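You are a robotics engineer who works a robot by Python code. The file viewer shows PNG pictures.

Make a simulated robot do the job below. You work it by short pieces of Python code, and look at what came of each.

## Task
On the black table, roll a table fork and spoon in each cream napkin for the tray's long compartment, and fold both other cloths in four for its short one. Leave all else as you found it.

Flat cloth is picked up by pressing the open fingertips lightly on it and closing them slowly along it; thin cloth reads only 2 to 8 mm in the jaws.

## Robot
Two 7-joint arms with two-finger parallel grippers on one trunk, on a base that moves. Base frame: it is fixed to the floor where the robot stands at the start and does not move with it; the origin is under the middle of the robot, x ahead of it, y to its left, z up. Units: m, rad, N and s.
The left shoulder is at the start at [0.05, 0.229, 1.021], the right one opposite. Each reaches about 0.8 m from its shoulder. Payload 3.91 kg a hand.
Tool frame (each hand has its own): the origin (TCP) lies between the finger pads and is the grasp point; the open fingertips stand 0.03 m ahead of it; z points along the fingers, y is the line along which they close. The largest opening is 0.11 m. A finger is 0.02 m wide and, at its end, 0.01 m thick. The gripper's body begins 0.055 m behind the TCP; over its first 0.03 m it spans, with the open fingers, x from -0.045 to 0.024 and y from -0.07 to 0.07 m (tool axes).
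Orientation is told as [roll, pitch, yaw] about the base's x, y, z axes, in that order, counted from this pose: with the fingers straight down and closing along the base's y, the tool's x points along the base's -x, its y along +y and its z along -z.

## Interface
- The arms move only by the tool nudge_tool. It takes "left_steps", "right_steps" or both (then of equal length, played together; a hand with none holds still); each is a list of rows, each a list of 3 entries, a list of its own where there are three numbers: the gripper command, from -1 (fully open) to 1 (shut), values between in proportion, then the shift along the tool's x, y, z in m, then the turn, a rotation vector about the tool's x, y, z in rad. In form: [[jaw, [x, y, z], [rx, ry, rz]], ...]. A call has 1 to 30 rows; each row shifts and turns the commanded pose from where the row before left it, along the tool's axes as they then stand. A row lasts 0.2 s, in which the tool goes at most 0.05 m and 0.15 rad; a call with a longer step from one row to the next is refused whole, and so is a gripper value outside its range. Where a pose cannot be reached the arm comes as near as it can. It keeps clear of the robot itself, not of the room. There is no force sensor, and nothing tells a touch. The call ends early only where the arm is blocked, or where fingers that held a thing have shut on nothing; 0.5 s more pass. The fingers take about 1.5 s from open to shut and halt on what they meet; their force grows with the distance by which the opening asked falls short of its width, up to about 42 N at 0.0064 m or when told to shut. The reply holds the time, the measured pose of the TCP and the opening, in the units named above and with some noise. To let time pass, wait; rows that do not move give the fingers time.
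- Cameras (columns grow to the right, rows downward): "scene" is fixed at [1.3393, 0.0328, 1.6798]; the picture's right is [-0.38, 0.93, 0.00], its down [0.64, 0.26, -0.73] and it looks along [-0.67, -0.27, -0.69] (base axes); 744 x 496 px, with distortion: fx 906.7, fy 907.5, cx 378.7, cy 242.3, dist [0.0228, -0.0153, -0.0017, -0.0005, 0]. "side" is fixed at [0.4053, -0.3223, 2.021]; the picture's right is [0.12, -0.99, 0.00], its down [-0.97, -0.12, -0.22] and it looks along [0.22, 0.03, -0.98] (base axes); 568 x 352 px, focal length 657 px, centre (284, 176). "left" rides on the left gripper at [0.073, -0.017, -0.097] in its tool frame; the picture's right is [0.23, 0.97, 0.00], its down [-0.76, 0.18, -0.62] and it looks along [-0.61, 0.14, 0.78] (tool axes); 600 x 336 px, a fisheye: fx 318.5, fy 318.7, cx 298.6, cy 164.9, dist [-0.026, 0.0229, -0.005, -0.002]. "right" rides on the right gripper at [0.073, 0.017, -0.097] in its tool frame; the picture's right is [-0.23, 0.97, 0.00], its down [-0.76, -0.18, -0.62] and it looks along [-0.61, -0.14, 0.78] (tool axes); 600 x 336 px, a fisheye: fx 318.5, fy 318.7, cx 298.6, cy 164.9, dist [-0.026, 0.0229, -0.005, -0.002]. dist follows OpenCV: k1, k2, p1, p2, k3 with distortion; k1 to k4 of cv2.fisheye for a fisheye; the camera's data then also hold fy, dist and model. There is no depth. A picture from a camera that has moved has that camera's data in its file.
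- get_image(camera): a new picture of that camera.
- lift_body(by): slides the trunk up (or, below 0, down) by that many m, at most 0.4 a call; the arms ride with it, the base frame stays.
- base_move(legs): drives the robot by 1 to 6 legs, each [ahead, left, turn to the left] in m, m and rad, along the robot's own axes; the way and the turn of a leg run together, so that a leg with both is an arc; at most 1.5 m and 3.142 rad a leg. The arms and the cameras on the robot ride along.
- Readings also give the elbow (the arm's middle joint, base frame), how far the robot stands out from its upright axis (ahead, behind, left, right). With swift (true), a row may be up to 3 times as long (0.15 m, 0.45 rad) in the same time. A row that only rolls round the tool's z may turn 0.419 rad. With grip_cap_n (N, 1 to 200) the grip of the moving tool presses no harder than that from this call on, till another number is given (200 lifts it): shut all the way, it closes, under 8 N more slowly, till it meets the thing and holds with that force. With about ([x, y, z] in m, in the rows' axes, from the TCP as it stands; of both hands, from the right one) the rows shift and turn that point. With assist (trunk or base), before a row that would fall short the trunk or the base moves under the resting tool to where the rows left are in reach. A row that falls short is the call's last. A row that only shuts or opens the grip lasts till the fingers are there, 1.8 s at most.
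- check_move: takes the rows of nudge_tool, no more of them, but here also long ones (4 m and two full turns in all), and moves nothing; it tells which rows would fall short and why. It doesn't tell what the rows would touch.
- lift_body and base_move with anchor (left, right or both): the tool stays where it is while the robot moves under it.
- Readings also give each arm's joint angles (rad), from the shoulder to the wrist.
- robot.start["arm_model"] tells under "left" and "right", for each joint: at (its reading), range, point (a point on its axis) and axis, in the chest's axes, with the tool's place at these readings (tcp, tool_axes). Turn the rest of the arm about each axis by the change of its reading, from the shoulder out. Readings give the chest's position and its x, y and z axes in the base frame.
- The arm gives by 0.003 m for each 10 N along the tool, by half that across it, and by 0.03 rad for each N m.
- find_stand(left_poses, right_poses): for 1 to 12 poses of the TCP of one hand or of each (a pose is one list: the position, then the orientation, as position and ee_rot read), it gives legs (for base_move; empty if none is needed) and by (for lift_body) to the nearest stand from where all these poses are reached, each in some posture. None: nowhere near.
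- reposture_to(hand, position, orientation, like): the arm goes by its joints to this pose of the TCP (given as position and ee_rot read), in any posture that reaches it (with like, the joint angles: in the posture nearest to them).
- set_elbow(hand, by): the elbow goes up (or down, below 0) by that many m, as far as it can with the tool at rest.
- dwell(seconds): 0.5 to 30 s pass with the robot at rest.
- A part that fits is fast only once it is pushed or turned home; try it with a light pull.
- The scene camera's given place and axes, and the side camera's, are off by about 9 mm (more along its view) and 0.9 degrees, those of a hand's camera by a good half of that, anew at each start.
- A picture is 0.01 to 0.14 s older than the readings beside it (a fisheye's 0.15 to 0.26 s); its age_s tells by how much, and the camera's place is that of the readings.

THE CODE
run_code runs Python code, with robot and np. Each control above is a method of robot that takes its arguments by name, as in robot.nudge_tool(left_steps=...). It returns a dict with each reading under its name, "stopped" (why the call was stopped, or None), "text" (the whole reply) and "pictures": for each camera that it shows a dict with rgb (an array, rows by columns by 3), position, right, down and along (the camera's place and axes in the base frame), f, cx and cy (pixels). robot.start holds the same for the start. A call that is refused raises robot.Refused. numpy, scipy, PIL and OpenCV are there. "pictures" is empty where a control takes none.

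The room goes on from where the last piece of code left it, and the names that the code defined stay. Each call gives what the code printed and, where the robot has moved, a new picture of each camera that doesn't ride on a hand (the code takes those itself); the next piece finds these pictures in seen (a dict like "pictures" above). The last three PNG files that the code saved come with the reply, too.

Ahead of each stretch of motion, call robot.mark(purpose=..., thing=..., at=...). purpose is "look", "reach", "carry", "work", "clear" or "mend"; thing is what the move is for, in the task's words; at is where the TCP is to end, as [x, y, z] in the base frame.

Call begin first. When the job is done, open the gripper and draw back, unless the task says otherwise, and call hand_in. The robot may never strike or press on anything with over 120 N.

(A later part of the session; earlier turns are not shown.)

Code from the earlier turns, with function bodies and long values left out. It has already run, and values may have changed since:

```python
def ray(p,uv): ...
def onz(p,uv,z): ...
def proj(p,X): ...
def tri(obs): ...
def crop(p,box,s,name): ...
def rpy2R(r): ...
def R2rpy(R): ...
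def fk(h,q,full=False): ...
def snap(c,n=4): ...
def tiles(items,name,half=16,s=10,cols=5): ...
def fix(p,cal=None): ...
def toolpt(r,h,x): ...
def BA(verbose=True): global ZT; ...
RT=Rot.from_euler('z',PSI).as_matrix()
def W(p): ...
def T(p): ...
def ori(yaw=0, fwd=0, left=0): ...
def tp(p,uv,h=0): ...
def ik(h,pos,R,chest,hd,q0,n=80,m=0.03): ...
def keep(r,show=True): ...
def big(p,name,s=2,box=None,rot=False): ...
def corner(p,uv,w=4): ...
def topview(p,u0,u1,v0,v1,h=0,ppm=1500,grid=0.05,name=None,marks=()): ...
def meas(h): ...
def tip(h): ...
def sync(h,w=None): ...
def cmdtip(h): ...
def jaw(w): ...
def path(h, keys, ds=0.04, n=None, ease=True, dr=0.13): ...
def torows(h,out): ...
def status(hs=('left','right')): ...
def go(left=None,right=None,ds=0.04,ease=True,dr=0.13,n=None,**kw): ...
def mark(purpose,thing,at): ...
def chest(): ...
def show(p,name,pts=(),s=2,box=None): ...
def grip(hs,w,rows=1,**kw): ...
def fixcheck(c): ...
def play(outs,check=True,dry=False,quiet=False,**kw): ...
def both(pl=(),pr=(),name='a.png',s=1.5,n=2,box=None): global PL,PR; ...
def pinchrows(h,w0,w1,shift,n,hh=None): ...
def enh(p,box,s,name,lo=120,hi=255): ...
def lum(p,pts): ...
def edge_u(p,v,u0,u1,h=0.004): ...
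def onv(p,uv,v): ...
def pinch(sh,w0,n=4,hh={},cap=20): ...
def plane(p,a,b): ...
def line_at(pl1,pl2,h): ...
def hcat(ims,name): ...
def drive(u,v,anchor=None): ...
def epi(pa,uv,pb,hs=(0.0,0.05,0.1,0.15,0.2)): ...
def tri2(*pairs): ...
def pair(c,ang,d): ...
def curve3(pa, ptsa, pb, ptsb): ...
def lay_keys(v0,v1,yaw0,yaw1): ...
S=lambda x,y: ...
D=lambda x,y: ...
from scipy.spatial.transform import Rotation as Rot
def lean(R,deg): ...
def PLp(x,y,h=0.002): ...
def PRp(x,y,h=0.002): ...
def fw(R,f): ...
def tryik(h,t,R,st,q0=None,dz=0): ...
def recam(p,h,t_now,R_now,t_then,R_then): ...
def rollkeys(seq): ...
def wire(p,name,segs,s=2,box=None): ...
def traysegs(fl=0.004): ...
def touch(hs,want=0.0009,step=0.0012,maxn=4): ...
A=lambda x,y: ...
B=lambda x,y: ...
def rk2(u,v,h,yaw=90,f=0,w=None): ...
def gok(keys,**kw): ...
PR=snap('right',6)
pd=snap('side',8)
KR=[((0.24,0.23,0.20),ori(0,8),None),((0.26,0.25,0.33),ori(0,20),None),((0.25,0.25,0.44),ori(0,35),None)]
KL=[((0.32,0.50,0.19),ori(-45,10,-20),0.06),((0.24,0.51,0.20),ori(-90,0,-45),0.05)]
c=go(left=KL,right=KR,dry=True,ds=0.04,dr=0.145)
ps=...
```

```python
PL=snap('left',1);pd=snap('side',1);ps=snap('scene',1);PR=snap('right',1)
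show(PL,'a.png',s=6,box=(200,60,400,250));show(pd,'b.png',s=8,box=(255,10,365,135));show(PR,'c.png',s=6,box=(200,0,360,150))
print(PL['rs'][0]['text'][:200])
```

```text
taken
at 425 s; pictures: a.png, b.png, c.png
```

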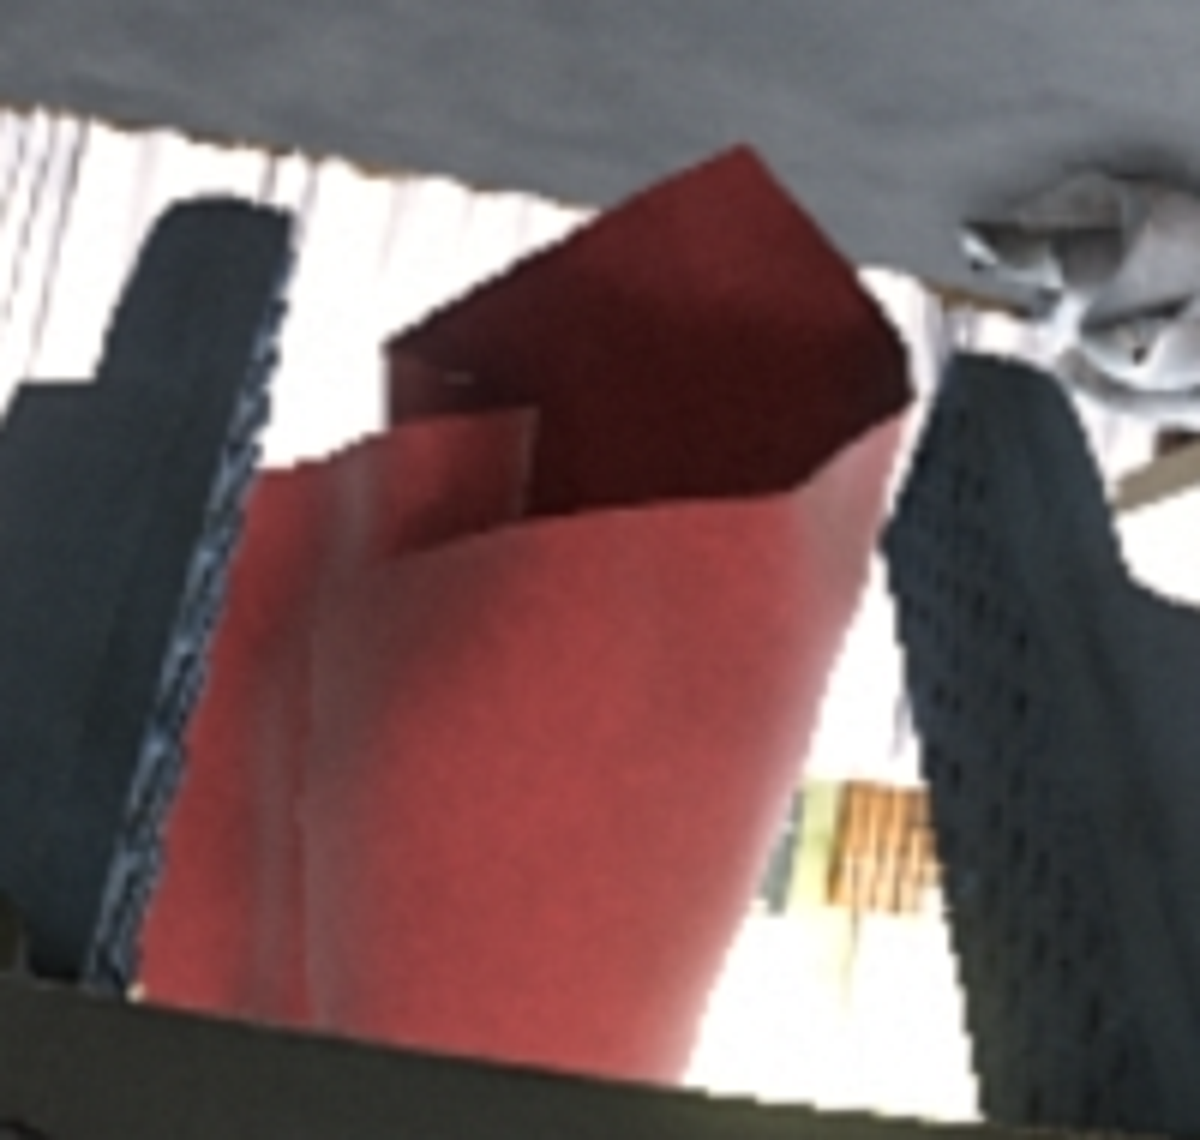

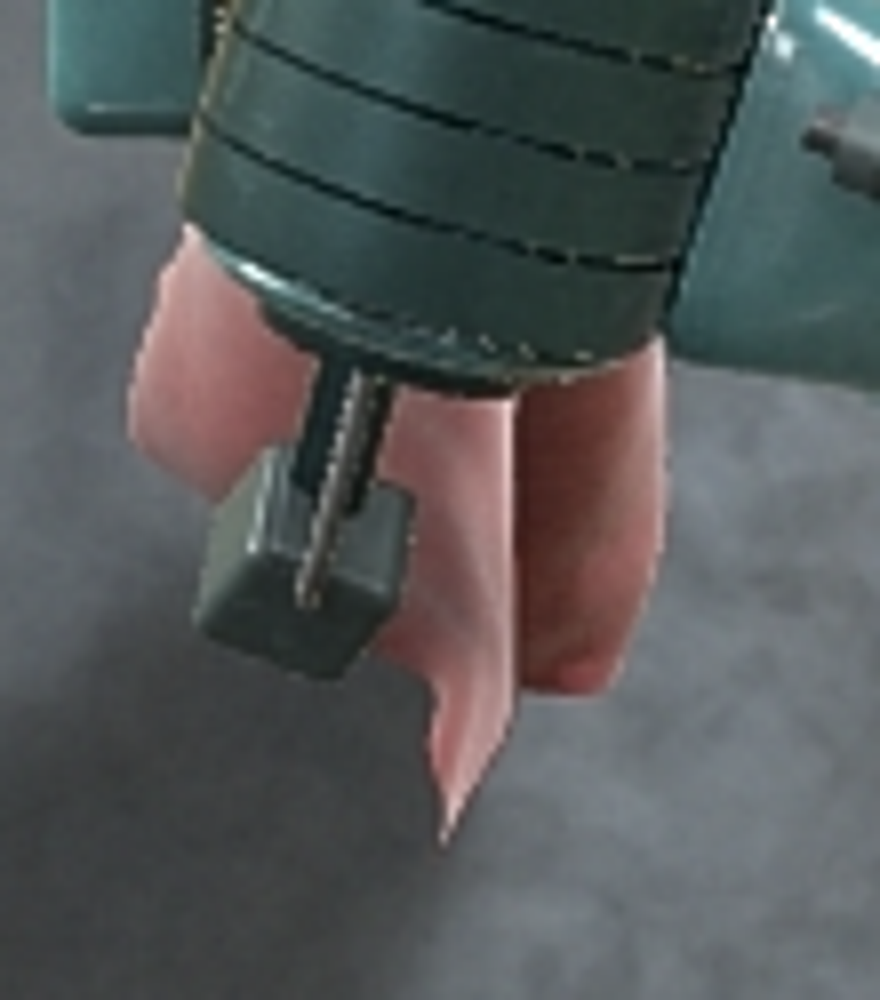

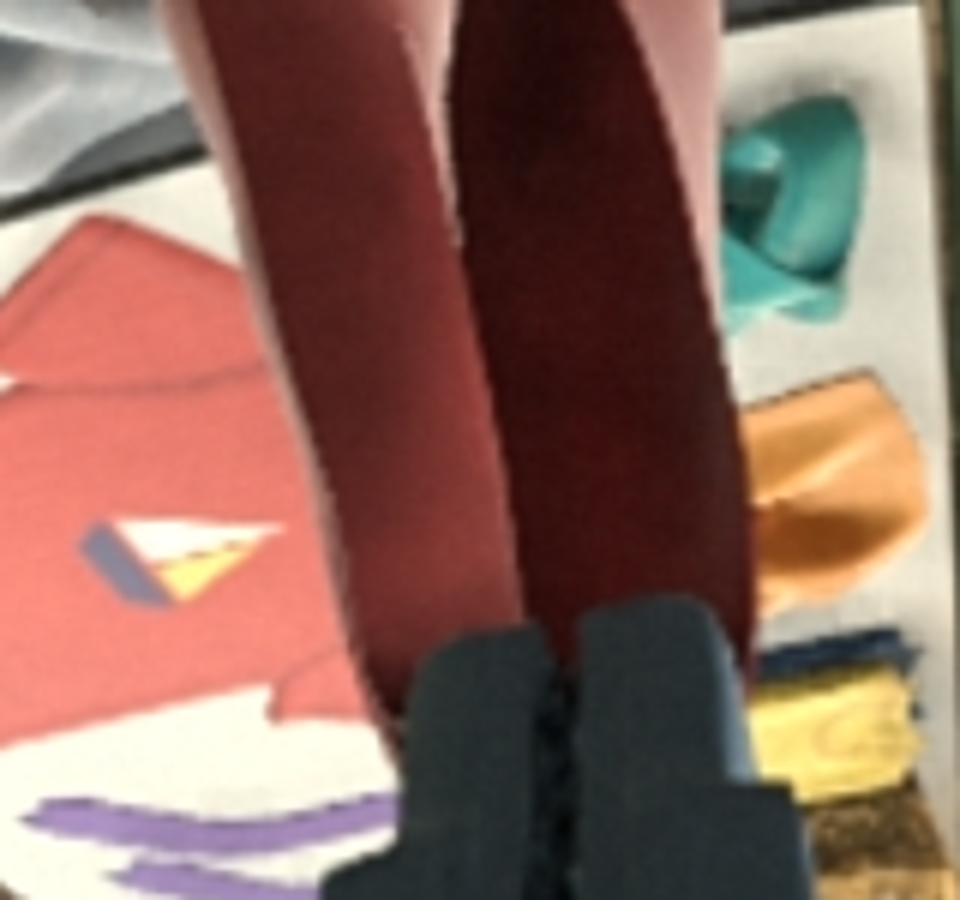

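```python
Lp=lambda x,y:(200+x/6,60+y/6); Dp=lambda x,y:(255+x/8,10+y/8)
show(ps,'a.png',s=5,box=(190,290,350,460))
print('left corner',tri2((PL,Lp(315,590)),(pd,Dp(430,685))))
print('left bulge',tri2((PL,Lp(640,500)),(pd,Dp(130,430))))
print('right fold',tri2((PL,Lp(385,345)),(pd,Dp(610,695))))
print('bottom',tri2((PL,Lp(745,145)),(ps,(224,439))))
for a in [(800,490),(700,497),(600,510),(520,520)]:
    print(a,tri2((PL,Lp(*a)),(ps,(328,347))),tri2((PL,Lp(*a)),(ps,(311,387))))
print('fin',[tp(pd,Dp(445,845),h) for h in (0.12,0.14,0.16)])
show(snap('left',1),'b.png',s=6,box=(200,60,400,250))
```

```text
left corner (array([0.21  , 0.2402, 0.1831]), [0.0119, 0.0119])
left bulge (array([0.27  , 0.3052, 0.1642]), [0.0087, 0.0087])
right fold (array([0.2229, 0.1988, 0.118 ]), [0.0044, 0.0044])
bottom (array([0.3106, 0.1973, 0.0453]), [0.0028, 0.0028])
(800, 490) (array([0.2885, 0.3171, 0.1774]), [0.0217, 0.0217]) (array([0.3063, 0.3029, 0.1612]), [0.0034, 0.0034])
(700, 497) (array([0.2776, 0.3117, 0.1753]), [0.0136, 0.0136]) (array([0.2951, 0.2983, 0.1596]), [0.0053, 0.0053])
(600, 510) (array([0.2667, 0.3073, 0.1745]), [0.0051, 0.0051]) (array([0.284 , 0.2948, 0.1594]), [0.0145, 0.0145])
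(520, 520) (array([0.2579, 0.3043, 0.174 ]), [0.0018, 0.0018]) (array([0.2751, 0.2927, 0.1594]), [0.0218, 0.0218])
fin [array([[0.1828, 0.2355, 0.12  ]]), array([[0.1765, 0.2362, 0.14  ]]), array([[0.1701, 0.2368, 0.16  ]])]
at 425 s; pictures: a.png, b.png
```

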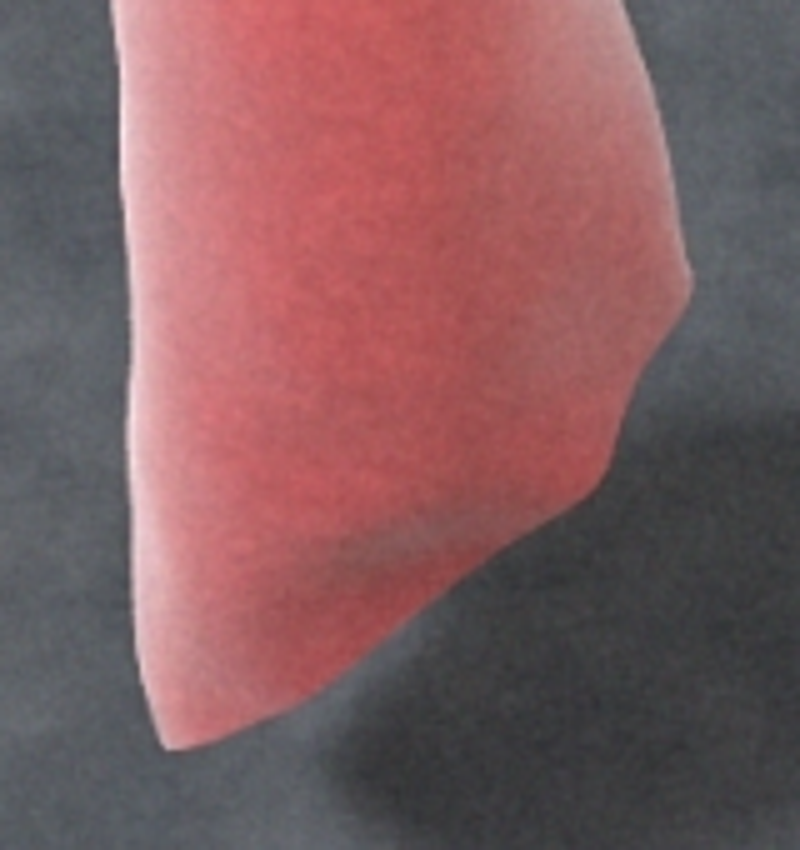

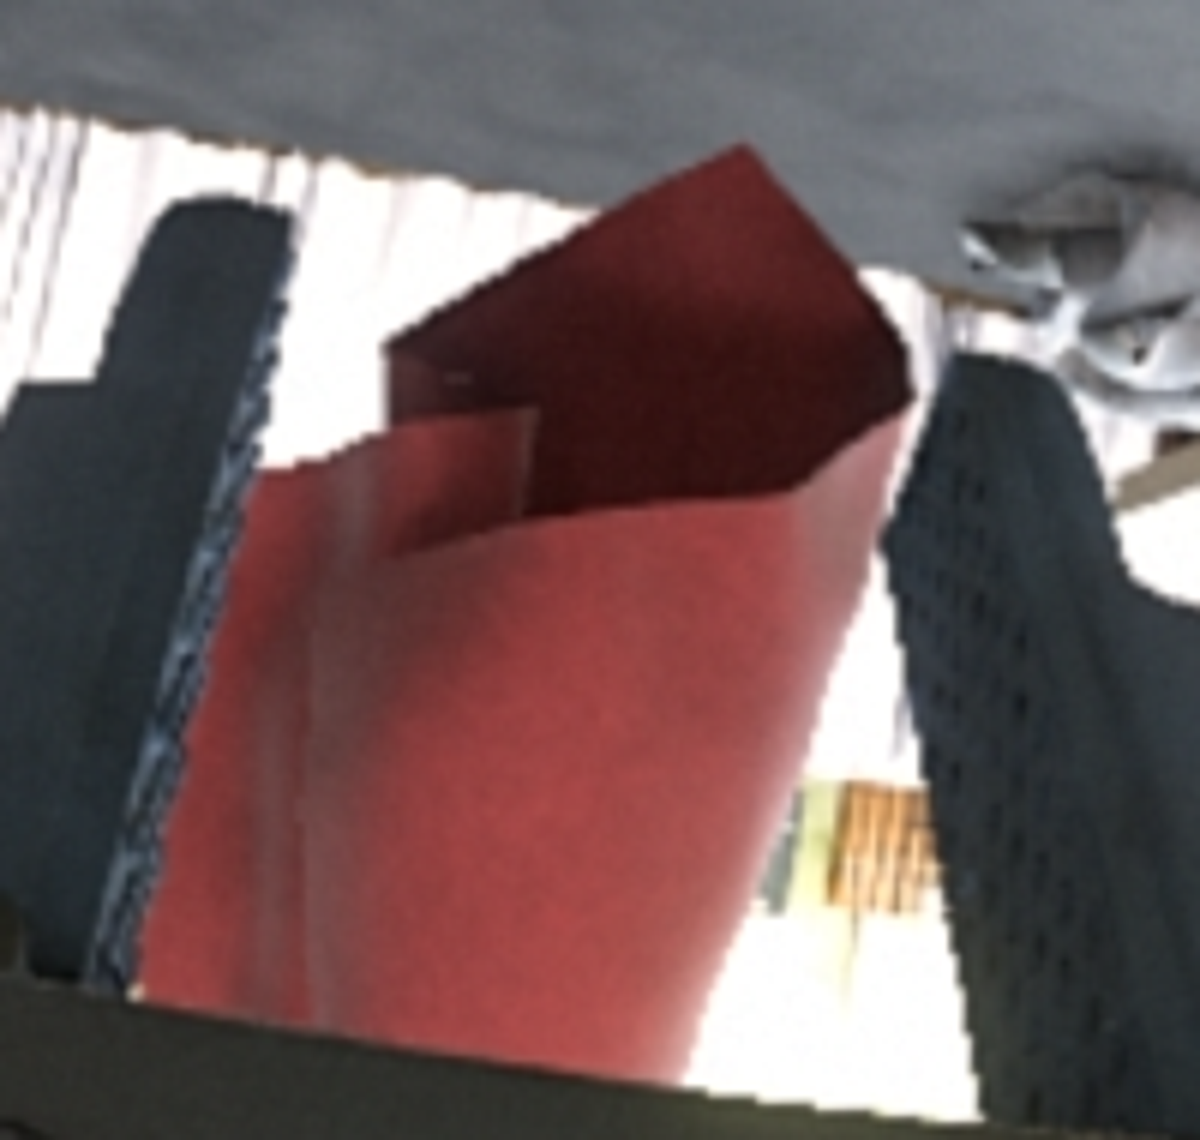

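```python
H0L=PL;H0D=pd;H0S=ps
def aim(az,tilt):
    # fingers point along azimuth az (deg from +u towards +v), tilt deg from straight down; camera underneath/behind
    return lean(ori(az),-tilt) if False else RT@Rot.from_euler('z',az,degrees=True).as_matrix()@RT.T@ori(0,tilt)
print(np.abs(aim(-90,45)-ori(-90,0,-45)).max())
mark('reach','red cloth, second corner',(0.19,0.24,0.16))
KL=[((0.135,0.35,0.19),aim(-52,48),0.075)]
c=go(left=KL,dry=True,ds=0.04)
if fixcheck(c):
    go(left=KL,ds=0.04)
    PL=snap('left',3);show(PL,'a.png',s=4.5,box=(160,40,460,260))
```

```text
1.570092458683775e-16
7 left hand would fall short: row 5, 6, 7 (row 5: joint 4 at its end (1 is at the shoulder); short by 0.01 m and 0.035 rad; the last pose is in reach with the trunk moved by -0.15 m; with assist the robot looks for a place from which the rows are in reach)
at 425 s; pictures: scene, side
```

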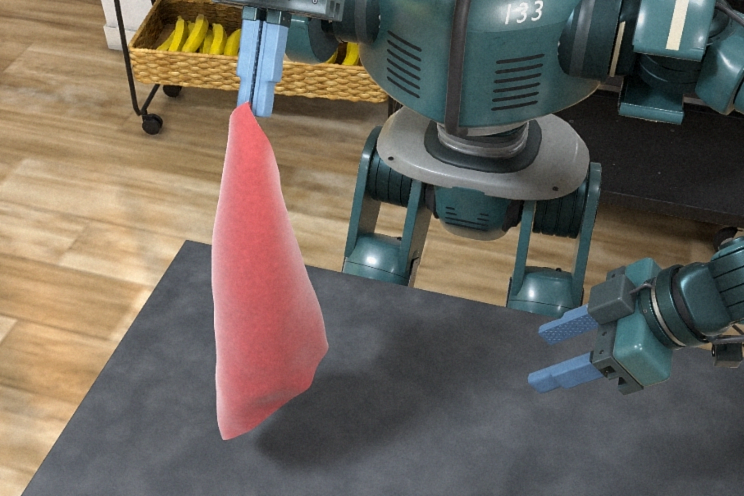

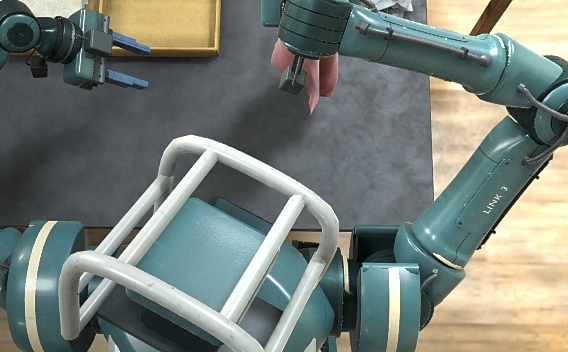

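```python
KL=[((0.205,0.42,0.19),aim(-80,50),0.075)]
KR=[((0.275,0.235,0.44),aim(-50,30),None)]
c=go(left=KL,right=KR,dry=True,ds=0.03,dr=0.09)
if fixcheck(c):
    go(left=KL,right=KR,ds=0.03,dr=0.09)
```

```text
11 every row is in reach
t 427.3 rows 11
left tip [0.2048 0.4206 0.1905] meas-cmd mm [-0.2  0.6  0.5] rot [-0.005 -0.001  0.004] w 0.0752 q [1.347, 1.068, -1.374, 2.236, 1.742, -0.791, -0.335]
right tip [0.2752 0.2356 0.4403] meas-cmd mm [0.2 0.6 0.3] rot [ 0.001 -0.003 -0.   ] w 0.0017 q [2.519, 0.288, -1.904, 1.489, 1.957, -1.836, 1.864]
at 428 s; pictures: scene, side
```

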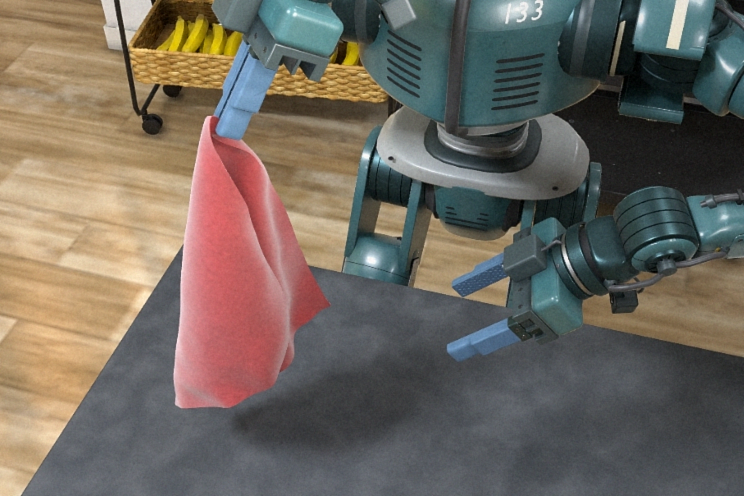

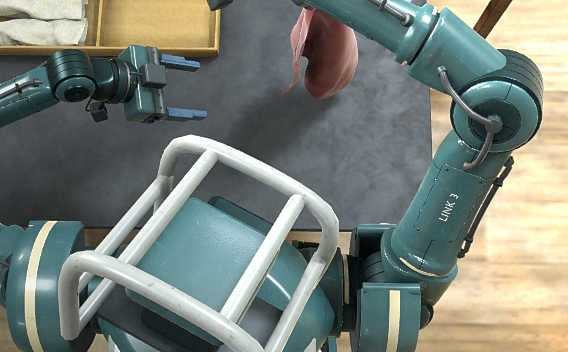

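```python
PL=snap('left',2);pd=snap('side',2);ps=snap('scene',2)
show(PL,'a.png',s=4.5,box=(160,40,460,260));show(pd,'b.png',s=8,box=(245,0,365,125));show(ps,'c.png',s=3,box=(130,90,430,480))
```

```text
at 428 s; pictures: a.png, b.png, c.png
```

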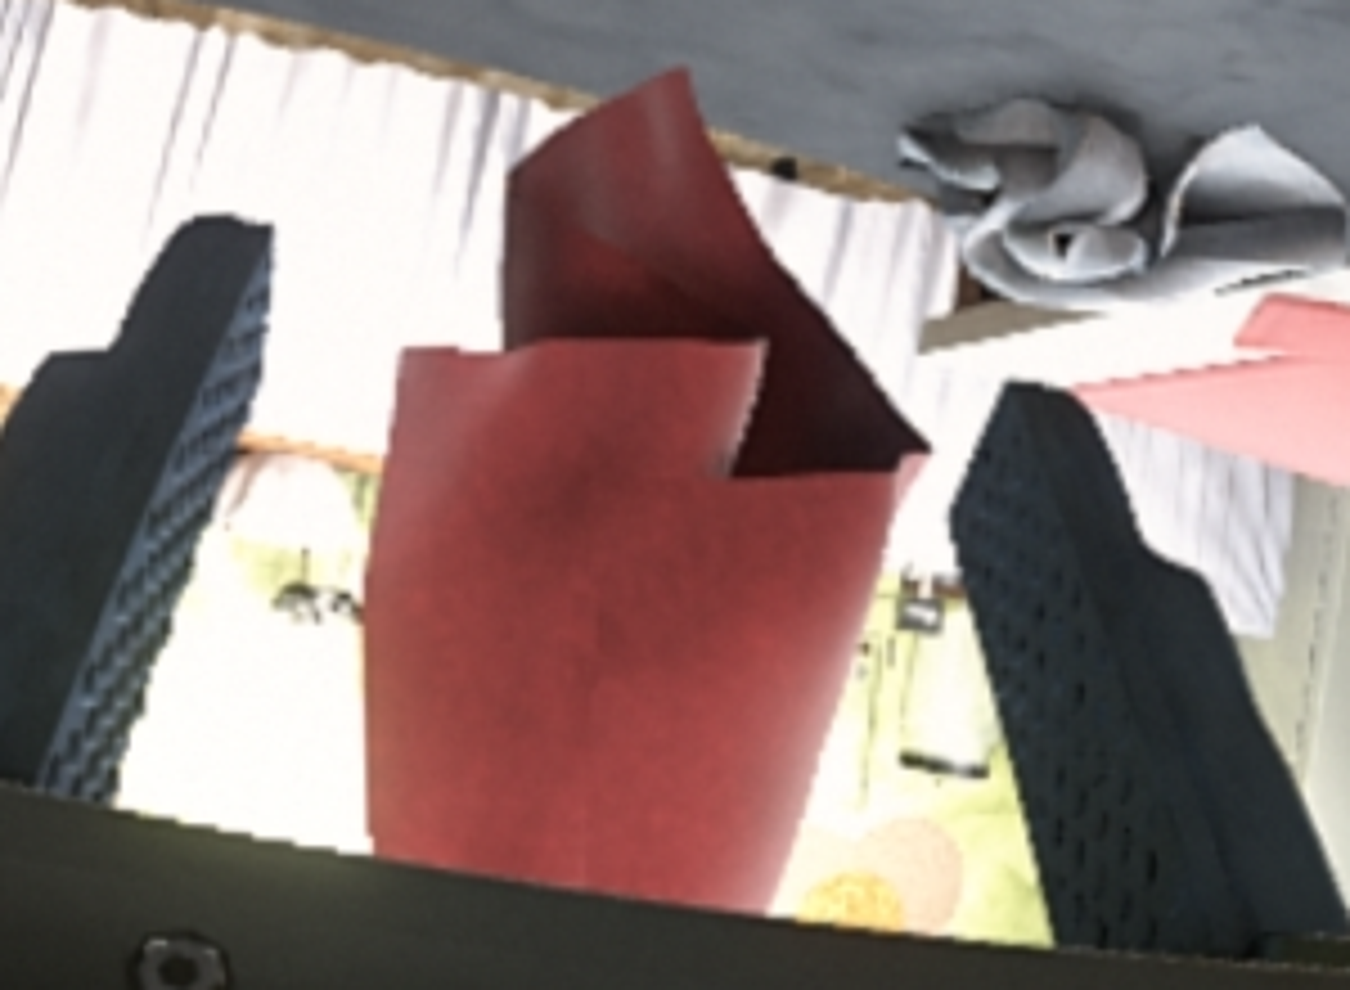

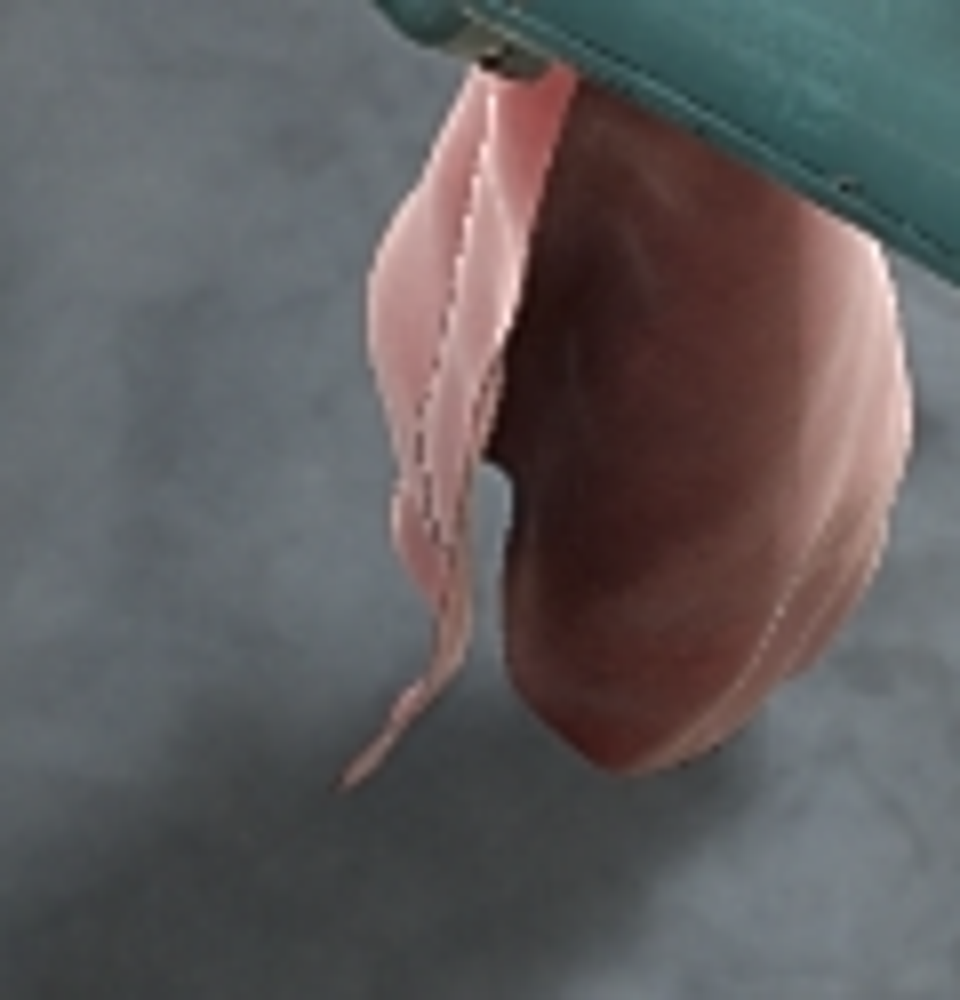

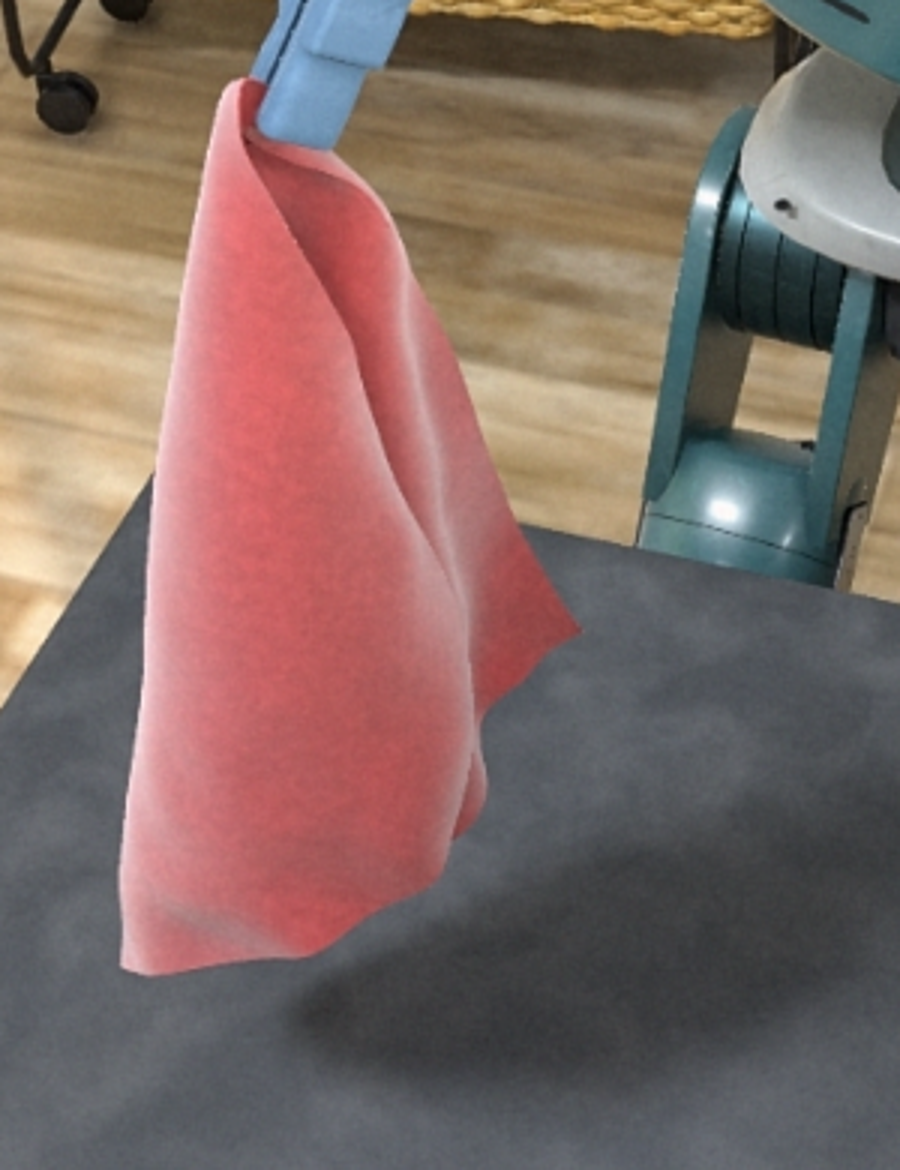

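```python
Lp=lambda x,y:(160+x/4.5,40+y/4.5); Dp=lambda x,y:(245+x/8,y/8); Sp=lambda x,y:(130+x/3,90+y/3)
print(tri2((PL,Lp(402,348)),(pd,Dp(338,793)),(ps,Sp(581,630))))
print(tri2((PL,Lp(402,348)),(ps,Sp(581,630))),tri2((PL,Lp(402,348)),(pd,Dp(338,793))))
print('bottom hem');curve3(PL,[Lp(450,348),Lp(500,351),Lp(550,340)],ps,[Sp(581,630),Sp(545,655),Sp(515,685),Sp(485,715),Sp(478,745),Sp(486,800)])
print('vert hem');curve3(PL,[Lp(390,420),Lp(375,510),Lp(364,600),Lp(366,750),Lp(372,840)],ps,[Sp(581,630),Sp(550,580),Sp(520,528),Sp(490,440),Sp(460,360),Sp(410,270)])
ps2=snap('scene',1);show(ps2,'c.png',s=3,box=(130,90,430,480))
print(np.abs(ps2['rgb'].astype(int)-ps['rgb']).mean(), ps2['rs'][0].get('t'))
```

```text
(array([0.1986, 0.2779, 0.169 ]), [0.0034, 0.0031, 0.0014])
(array([0.2007, 0.2801, 0.1708]), [0.0013, 0.0013]) (array([0.1992, 0.2767, 0.1684]), [0.0031, 0.0031])
bottom hem
[0.2133 0.2683 0.1659] 0.0
[0.2252 0.2626 0.1633] 0.0
[0.2373 0.2563 0.1573] 0.0
vert hem
[0.2025 0.2767 0.1841] 0.0
[0.2039 0.2701 0.2021] 0.0
[0.2058 0.264  0.2208] 0.0
[0.212  0.2613 0.2521] 0.0001
[0.2165 0.2603 0.2715] 0.0
2.5232152922303155 None
at 428 s; pictures: c.png
```

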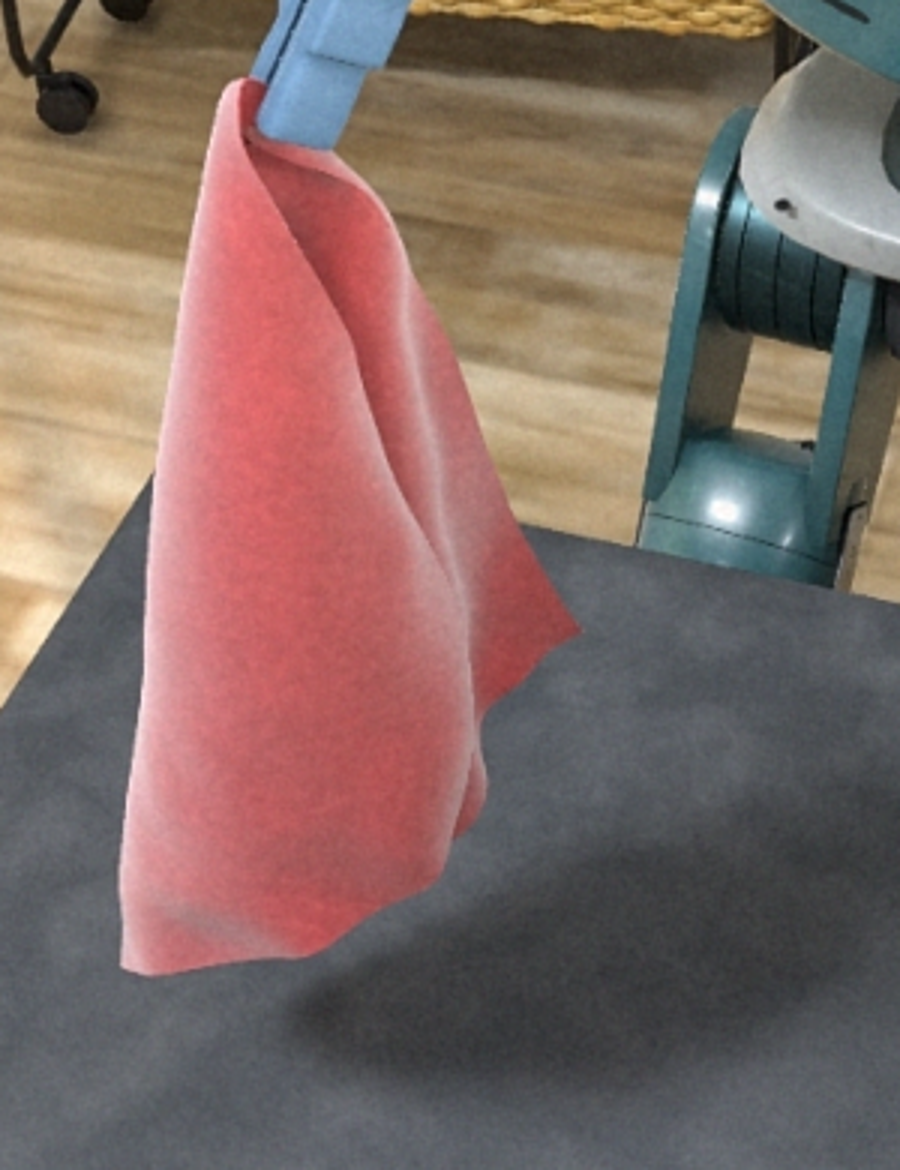

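```python
Rg=aim(-50,68);dirv=RT.T@Rg[:,2];print(dirv)
G=np.array([0.218,0.267,0.176])
KL=[((0.18,0.36,0.195),aim(-62,60),0.055),(G-0.045*dirv,Rg,0.042)]
c=go(left=KL,dry=True,ds=0.035)
if fixcheck(c):
    go(left=KL,ds=0.035)
    PL=snap('left',2);ps=snap('scene',2);pd=snap('side',2)
    show(PL,'a.png',[G,(0.200,0.279,0.170)],s=2.2);show(ps,'c.png',[G,(0.200,0.279,0.170)],s=3,box=(130,170,480,430))
```

```text
[ 0.596  -0.7103 -0.3746]
6 every row is in reach
t 430.1 rows 6
left tip [0.1909 0.2993 0.1934] meas-cmd mm [-0.3  0.4  0.5] rot [-0.002 -0.002  0.006] w 0.0535 q [0.983, 0.572, -1.37, 2.459, 0.192, -1.115, 1.007]
at 430 s; pictures: scene, side, a.png, c.png
```

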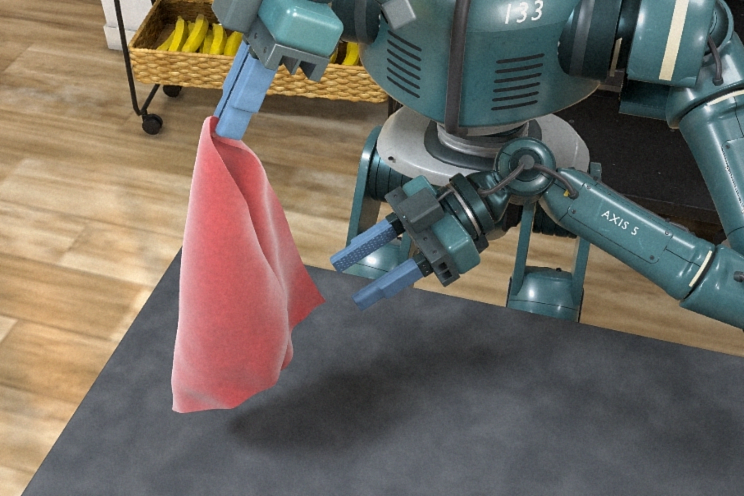

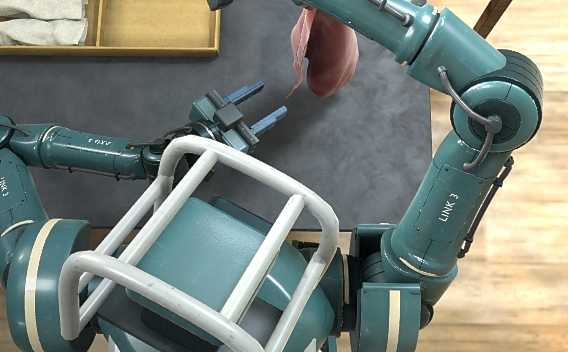

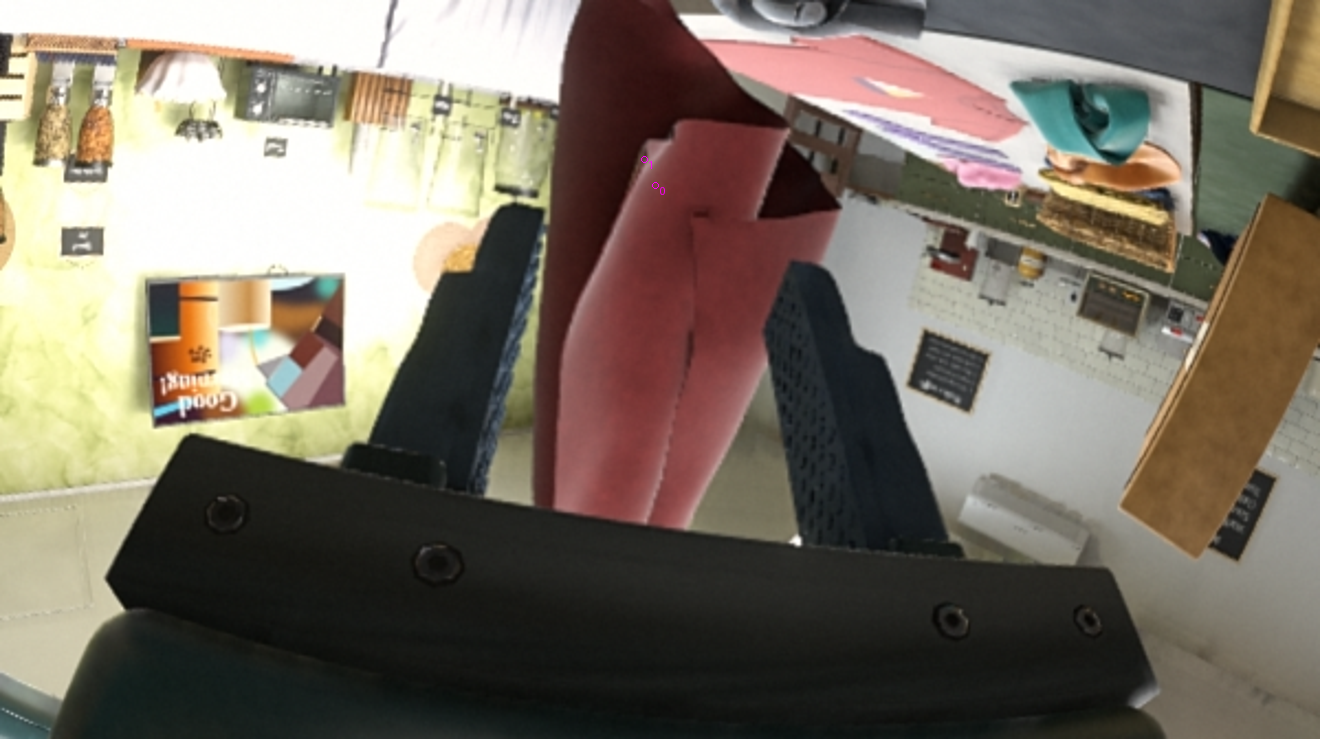

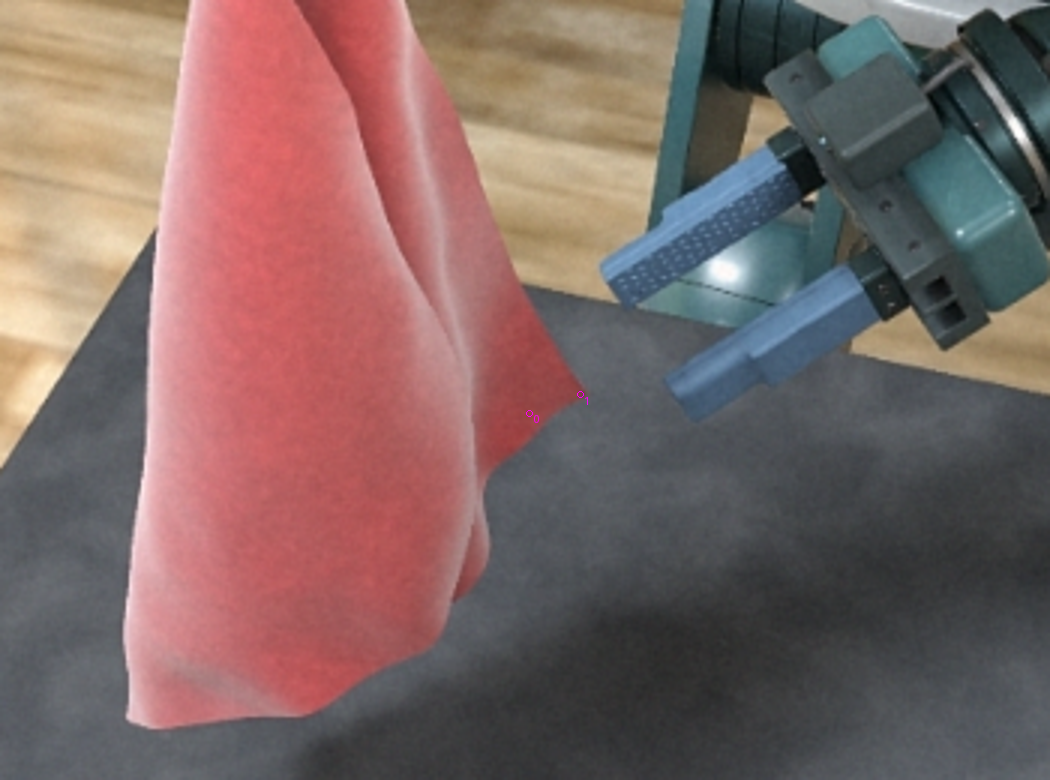

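```python
print(tri2((PL,(645/2.2,145/2.2)),(ps,(130+585/3,170+395/3))))
for h in (0.175,0.18,0.185,0.19): print(h,tp(PL,(693/2.2,215/2.2),h))
show(PL,'a.png',s=7,box=(240,30,400,200))
print(T(np.array(PL['position'])))
```

```text
(array([0.1979, 0.2805, 0.167 ]), [0.0003, 0.0003])
0.175 [[0.1334 0.3555 0.175 ]]
0.18 [[0.1999 0.2981 0.18  ]]
0.185 [[0.2664 0.2408 0.185 ]]
0.19 [[0.3329 0.1835 0.19  ]]
[0.0842 0.3991 0.1728]
at 430 s; pictures: a.png
```

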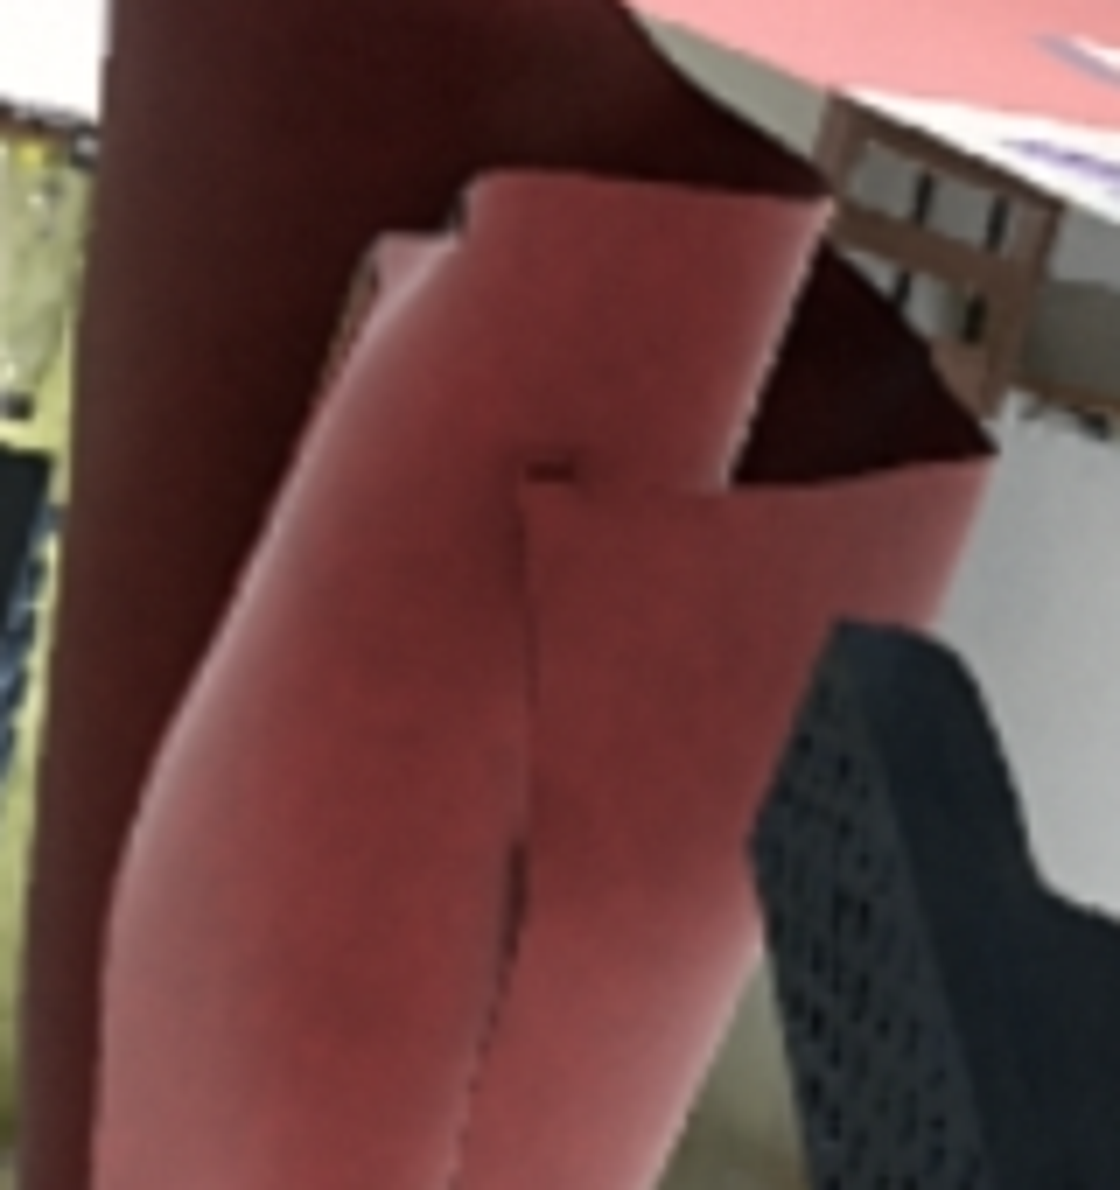

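```python
G=np.array([0.215,0.269,0.172])
go(left=[(G,Rg,0.034)],n=3,quiet=True)
pinch({'left':(0,0,0)},0.034,n=3)
PL=snap('left',2);ps=snap('scene',2)
show(PL,'a.png',s=2.2);show(ps,'c.png',s=3,box=(130,170,480,430))
```

```text
t 433.8 rows 4
left tip [0.2149 0.2697 0.172 ] meas-cmd mm [-0.1  0.7  0. ] rot [-0.002 -0.001 -0.001] w 0.0017 q [0.962, 0.485, -1.389, 2.307, 0.159, -1.04, 0.984]
at 434 s; pictures: scene, side, a.png, c.png
```

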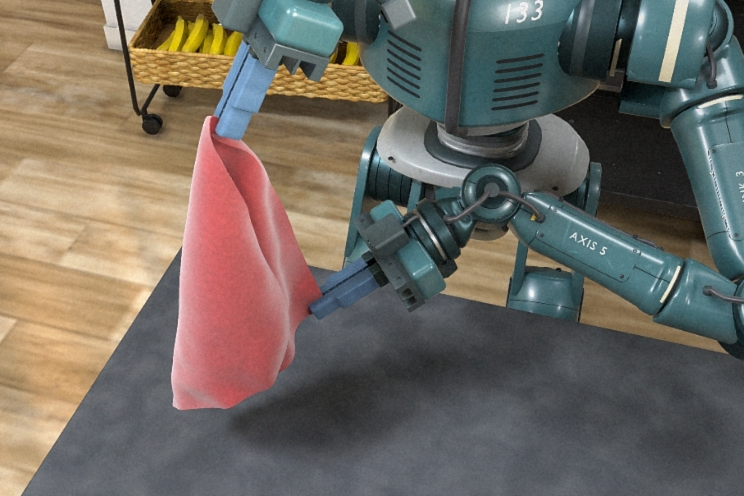

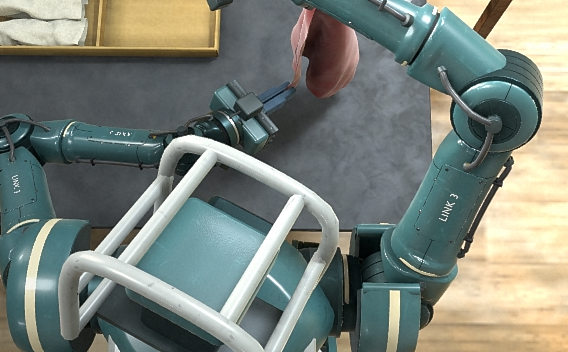

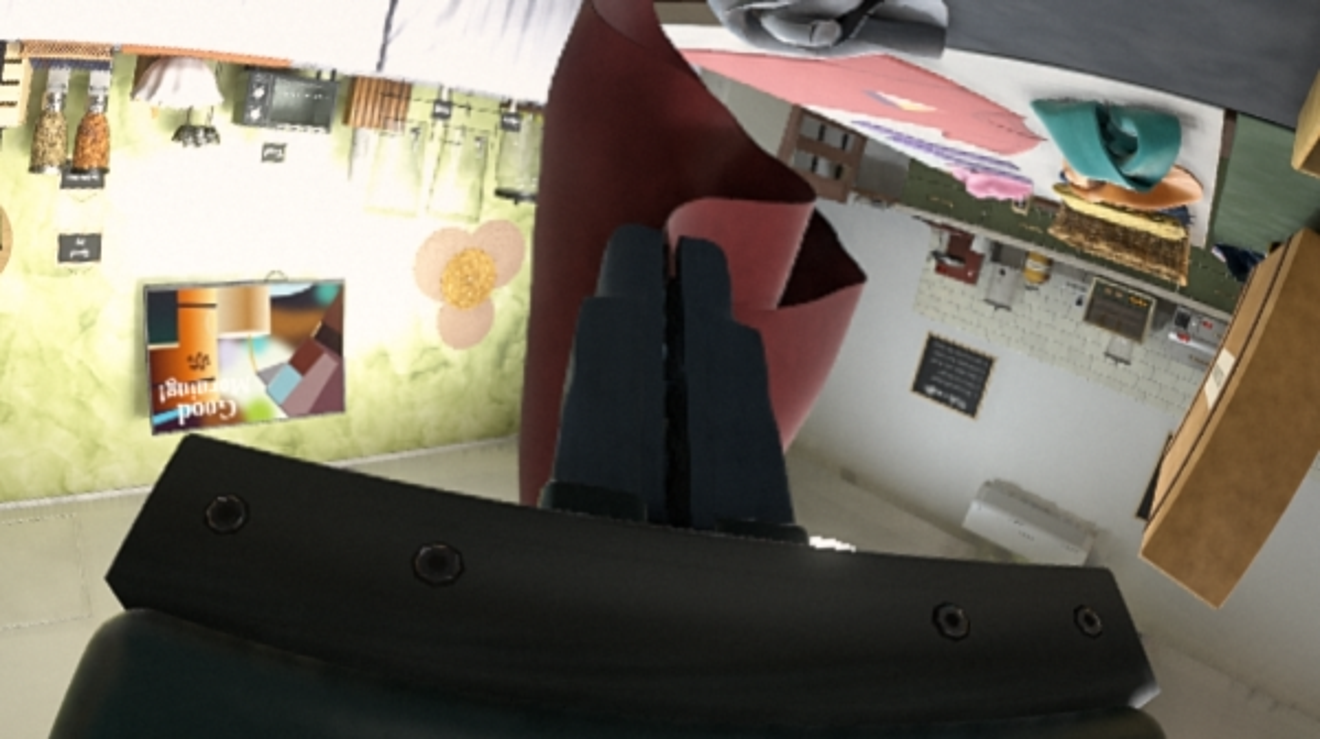

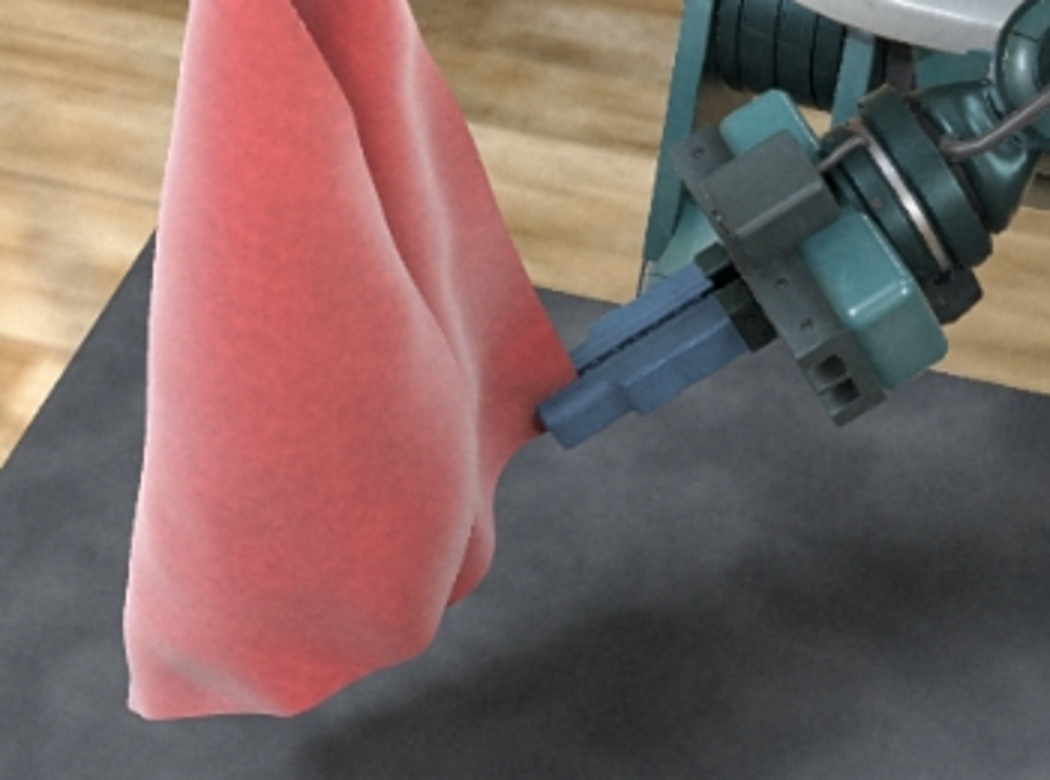

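```python
for az,tl in [(-90,-20),(-90,0),(-100,-20),(-80,-20)]:
    KL=[((0.195,0.36,0.225),aim(-65,42),None),((0.21,0.47,0.33),aim(-79,8),None)]
    KR=[((0.27,0.22,0.41),aim((az-50)/2,(30+tl)/2),None),((0.26,0.215,0.33),aim(az,tl),None)]
    print(az,tl);c=go(left=KL,right=KR,dry=True,ds=0.035,dr=0.12)
```

```text
-90 -20
11 every row is in reach
-90 0
11 every row is in reach
-100 -20
12 every row is in reach
-80 -20
11 every row is in reach
at 434 s; pictures: scene, side
```

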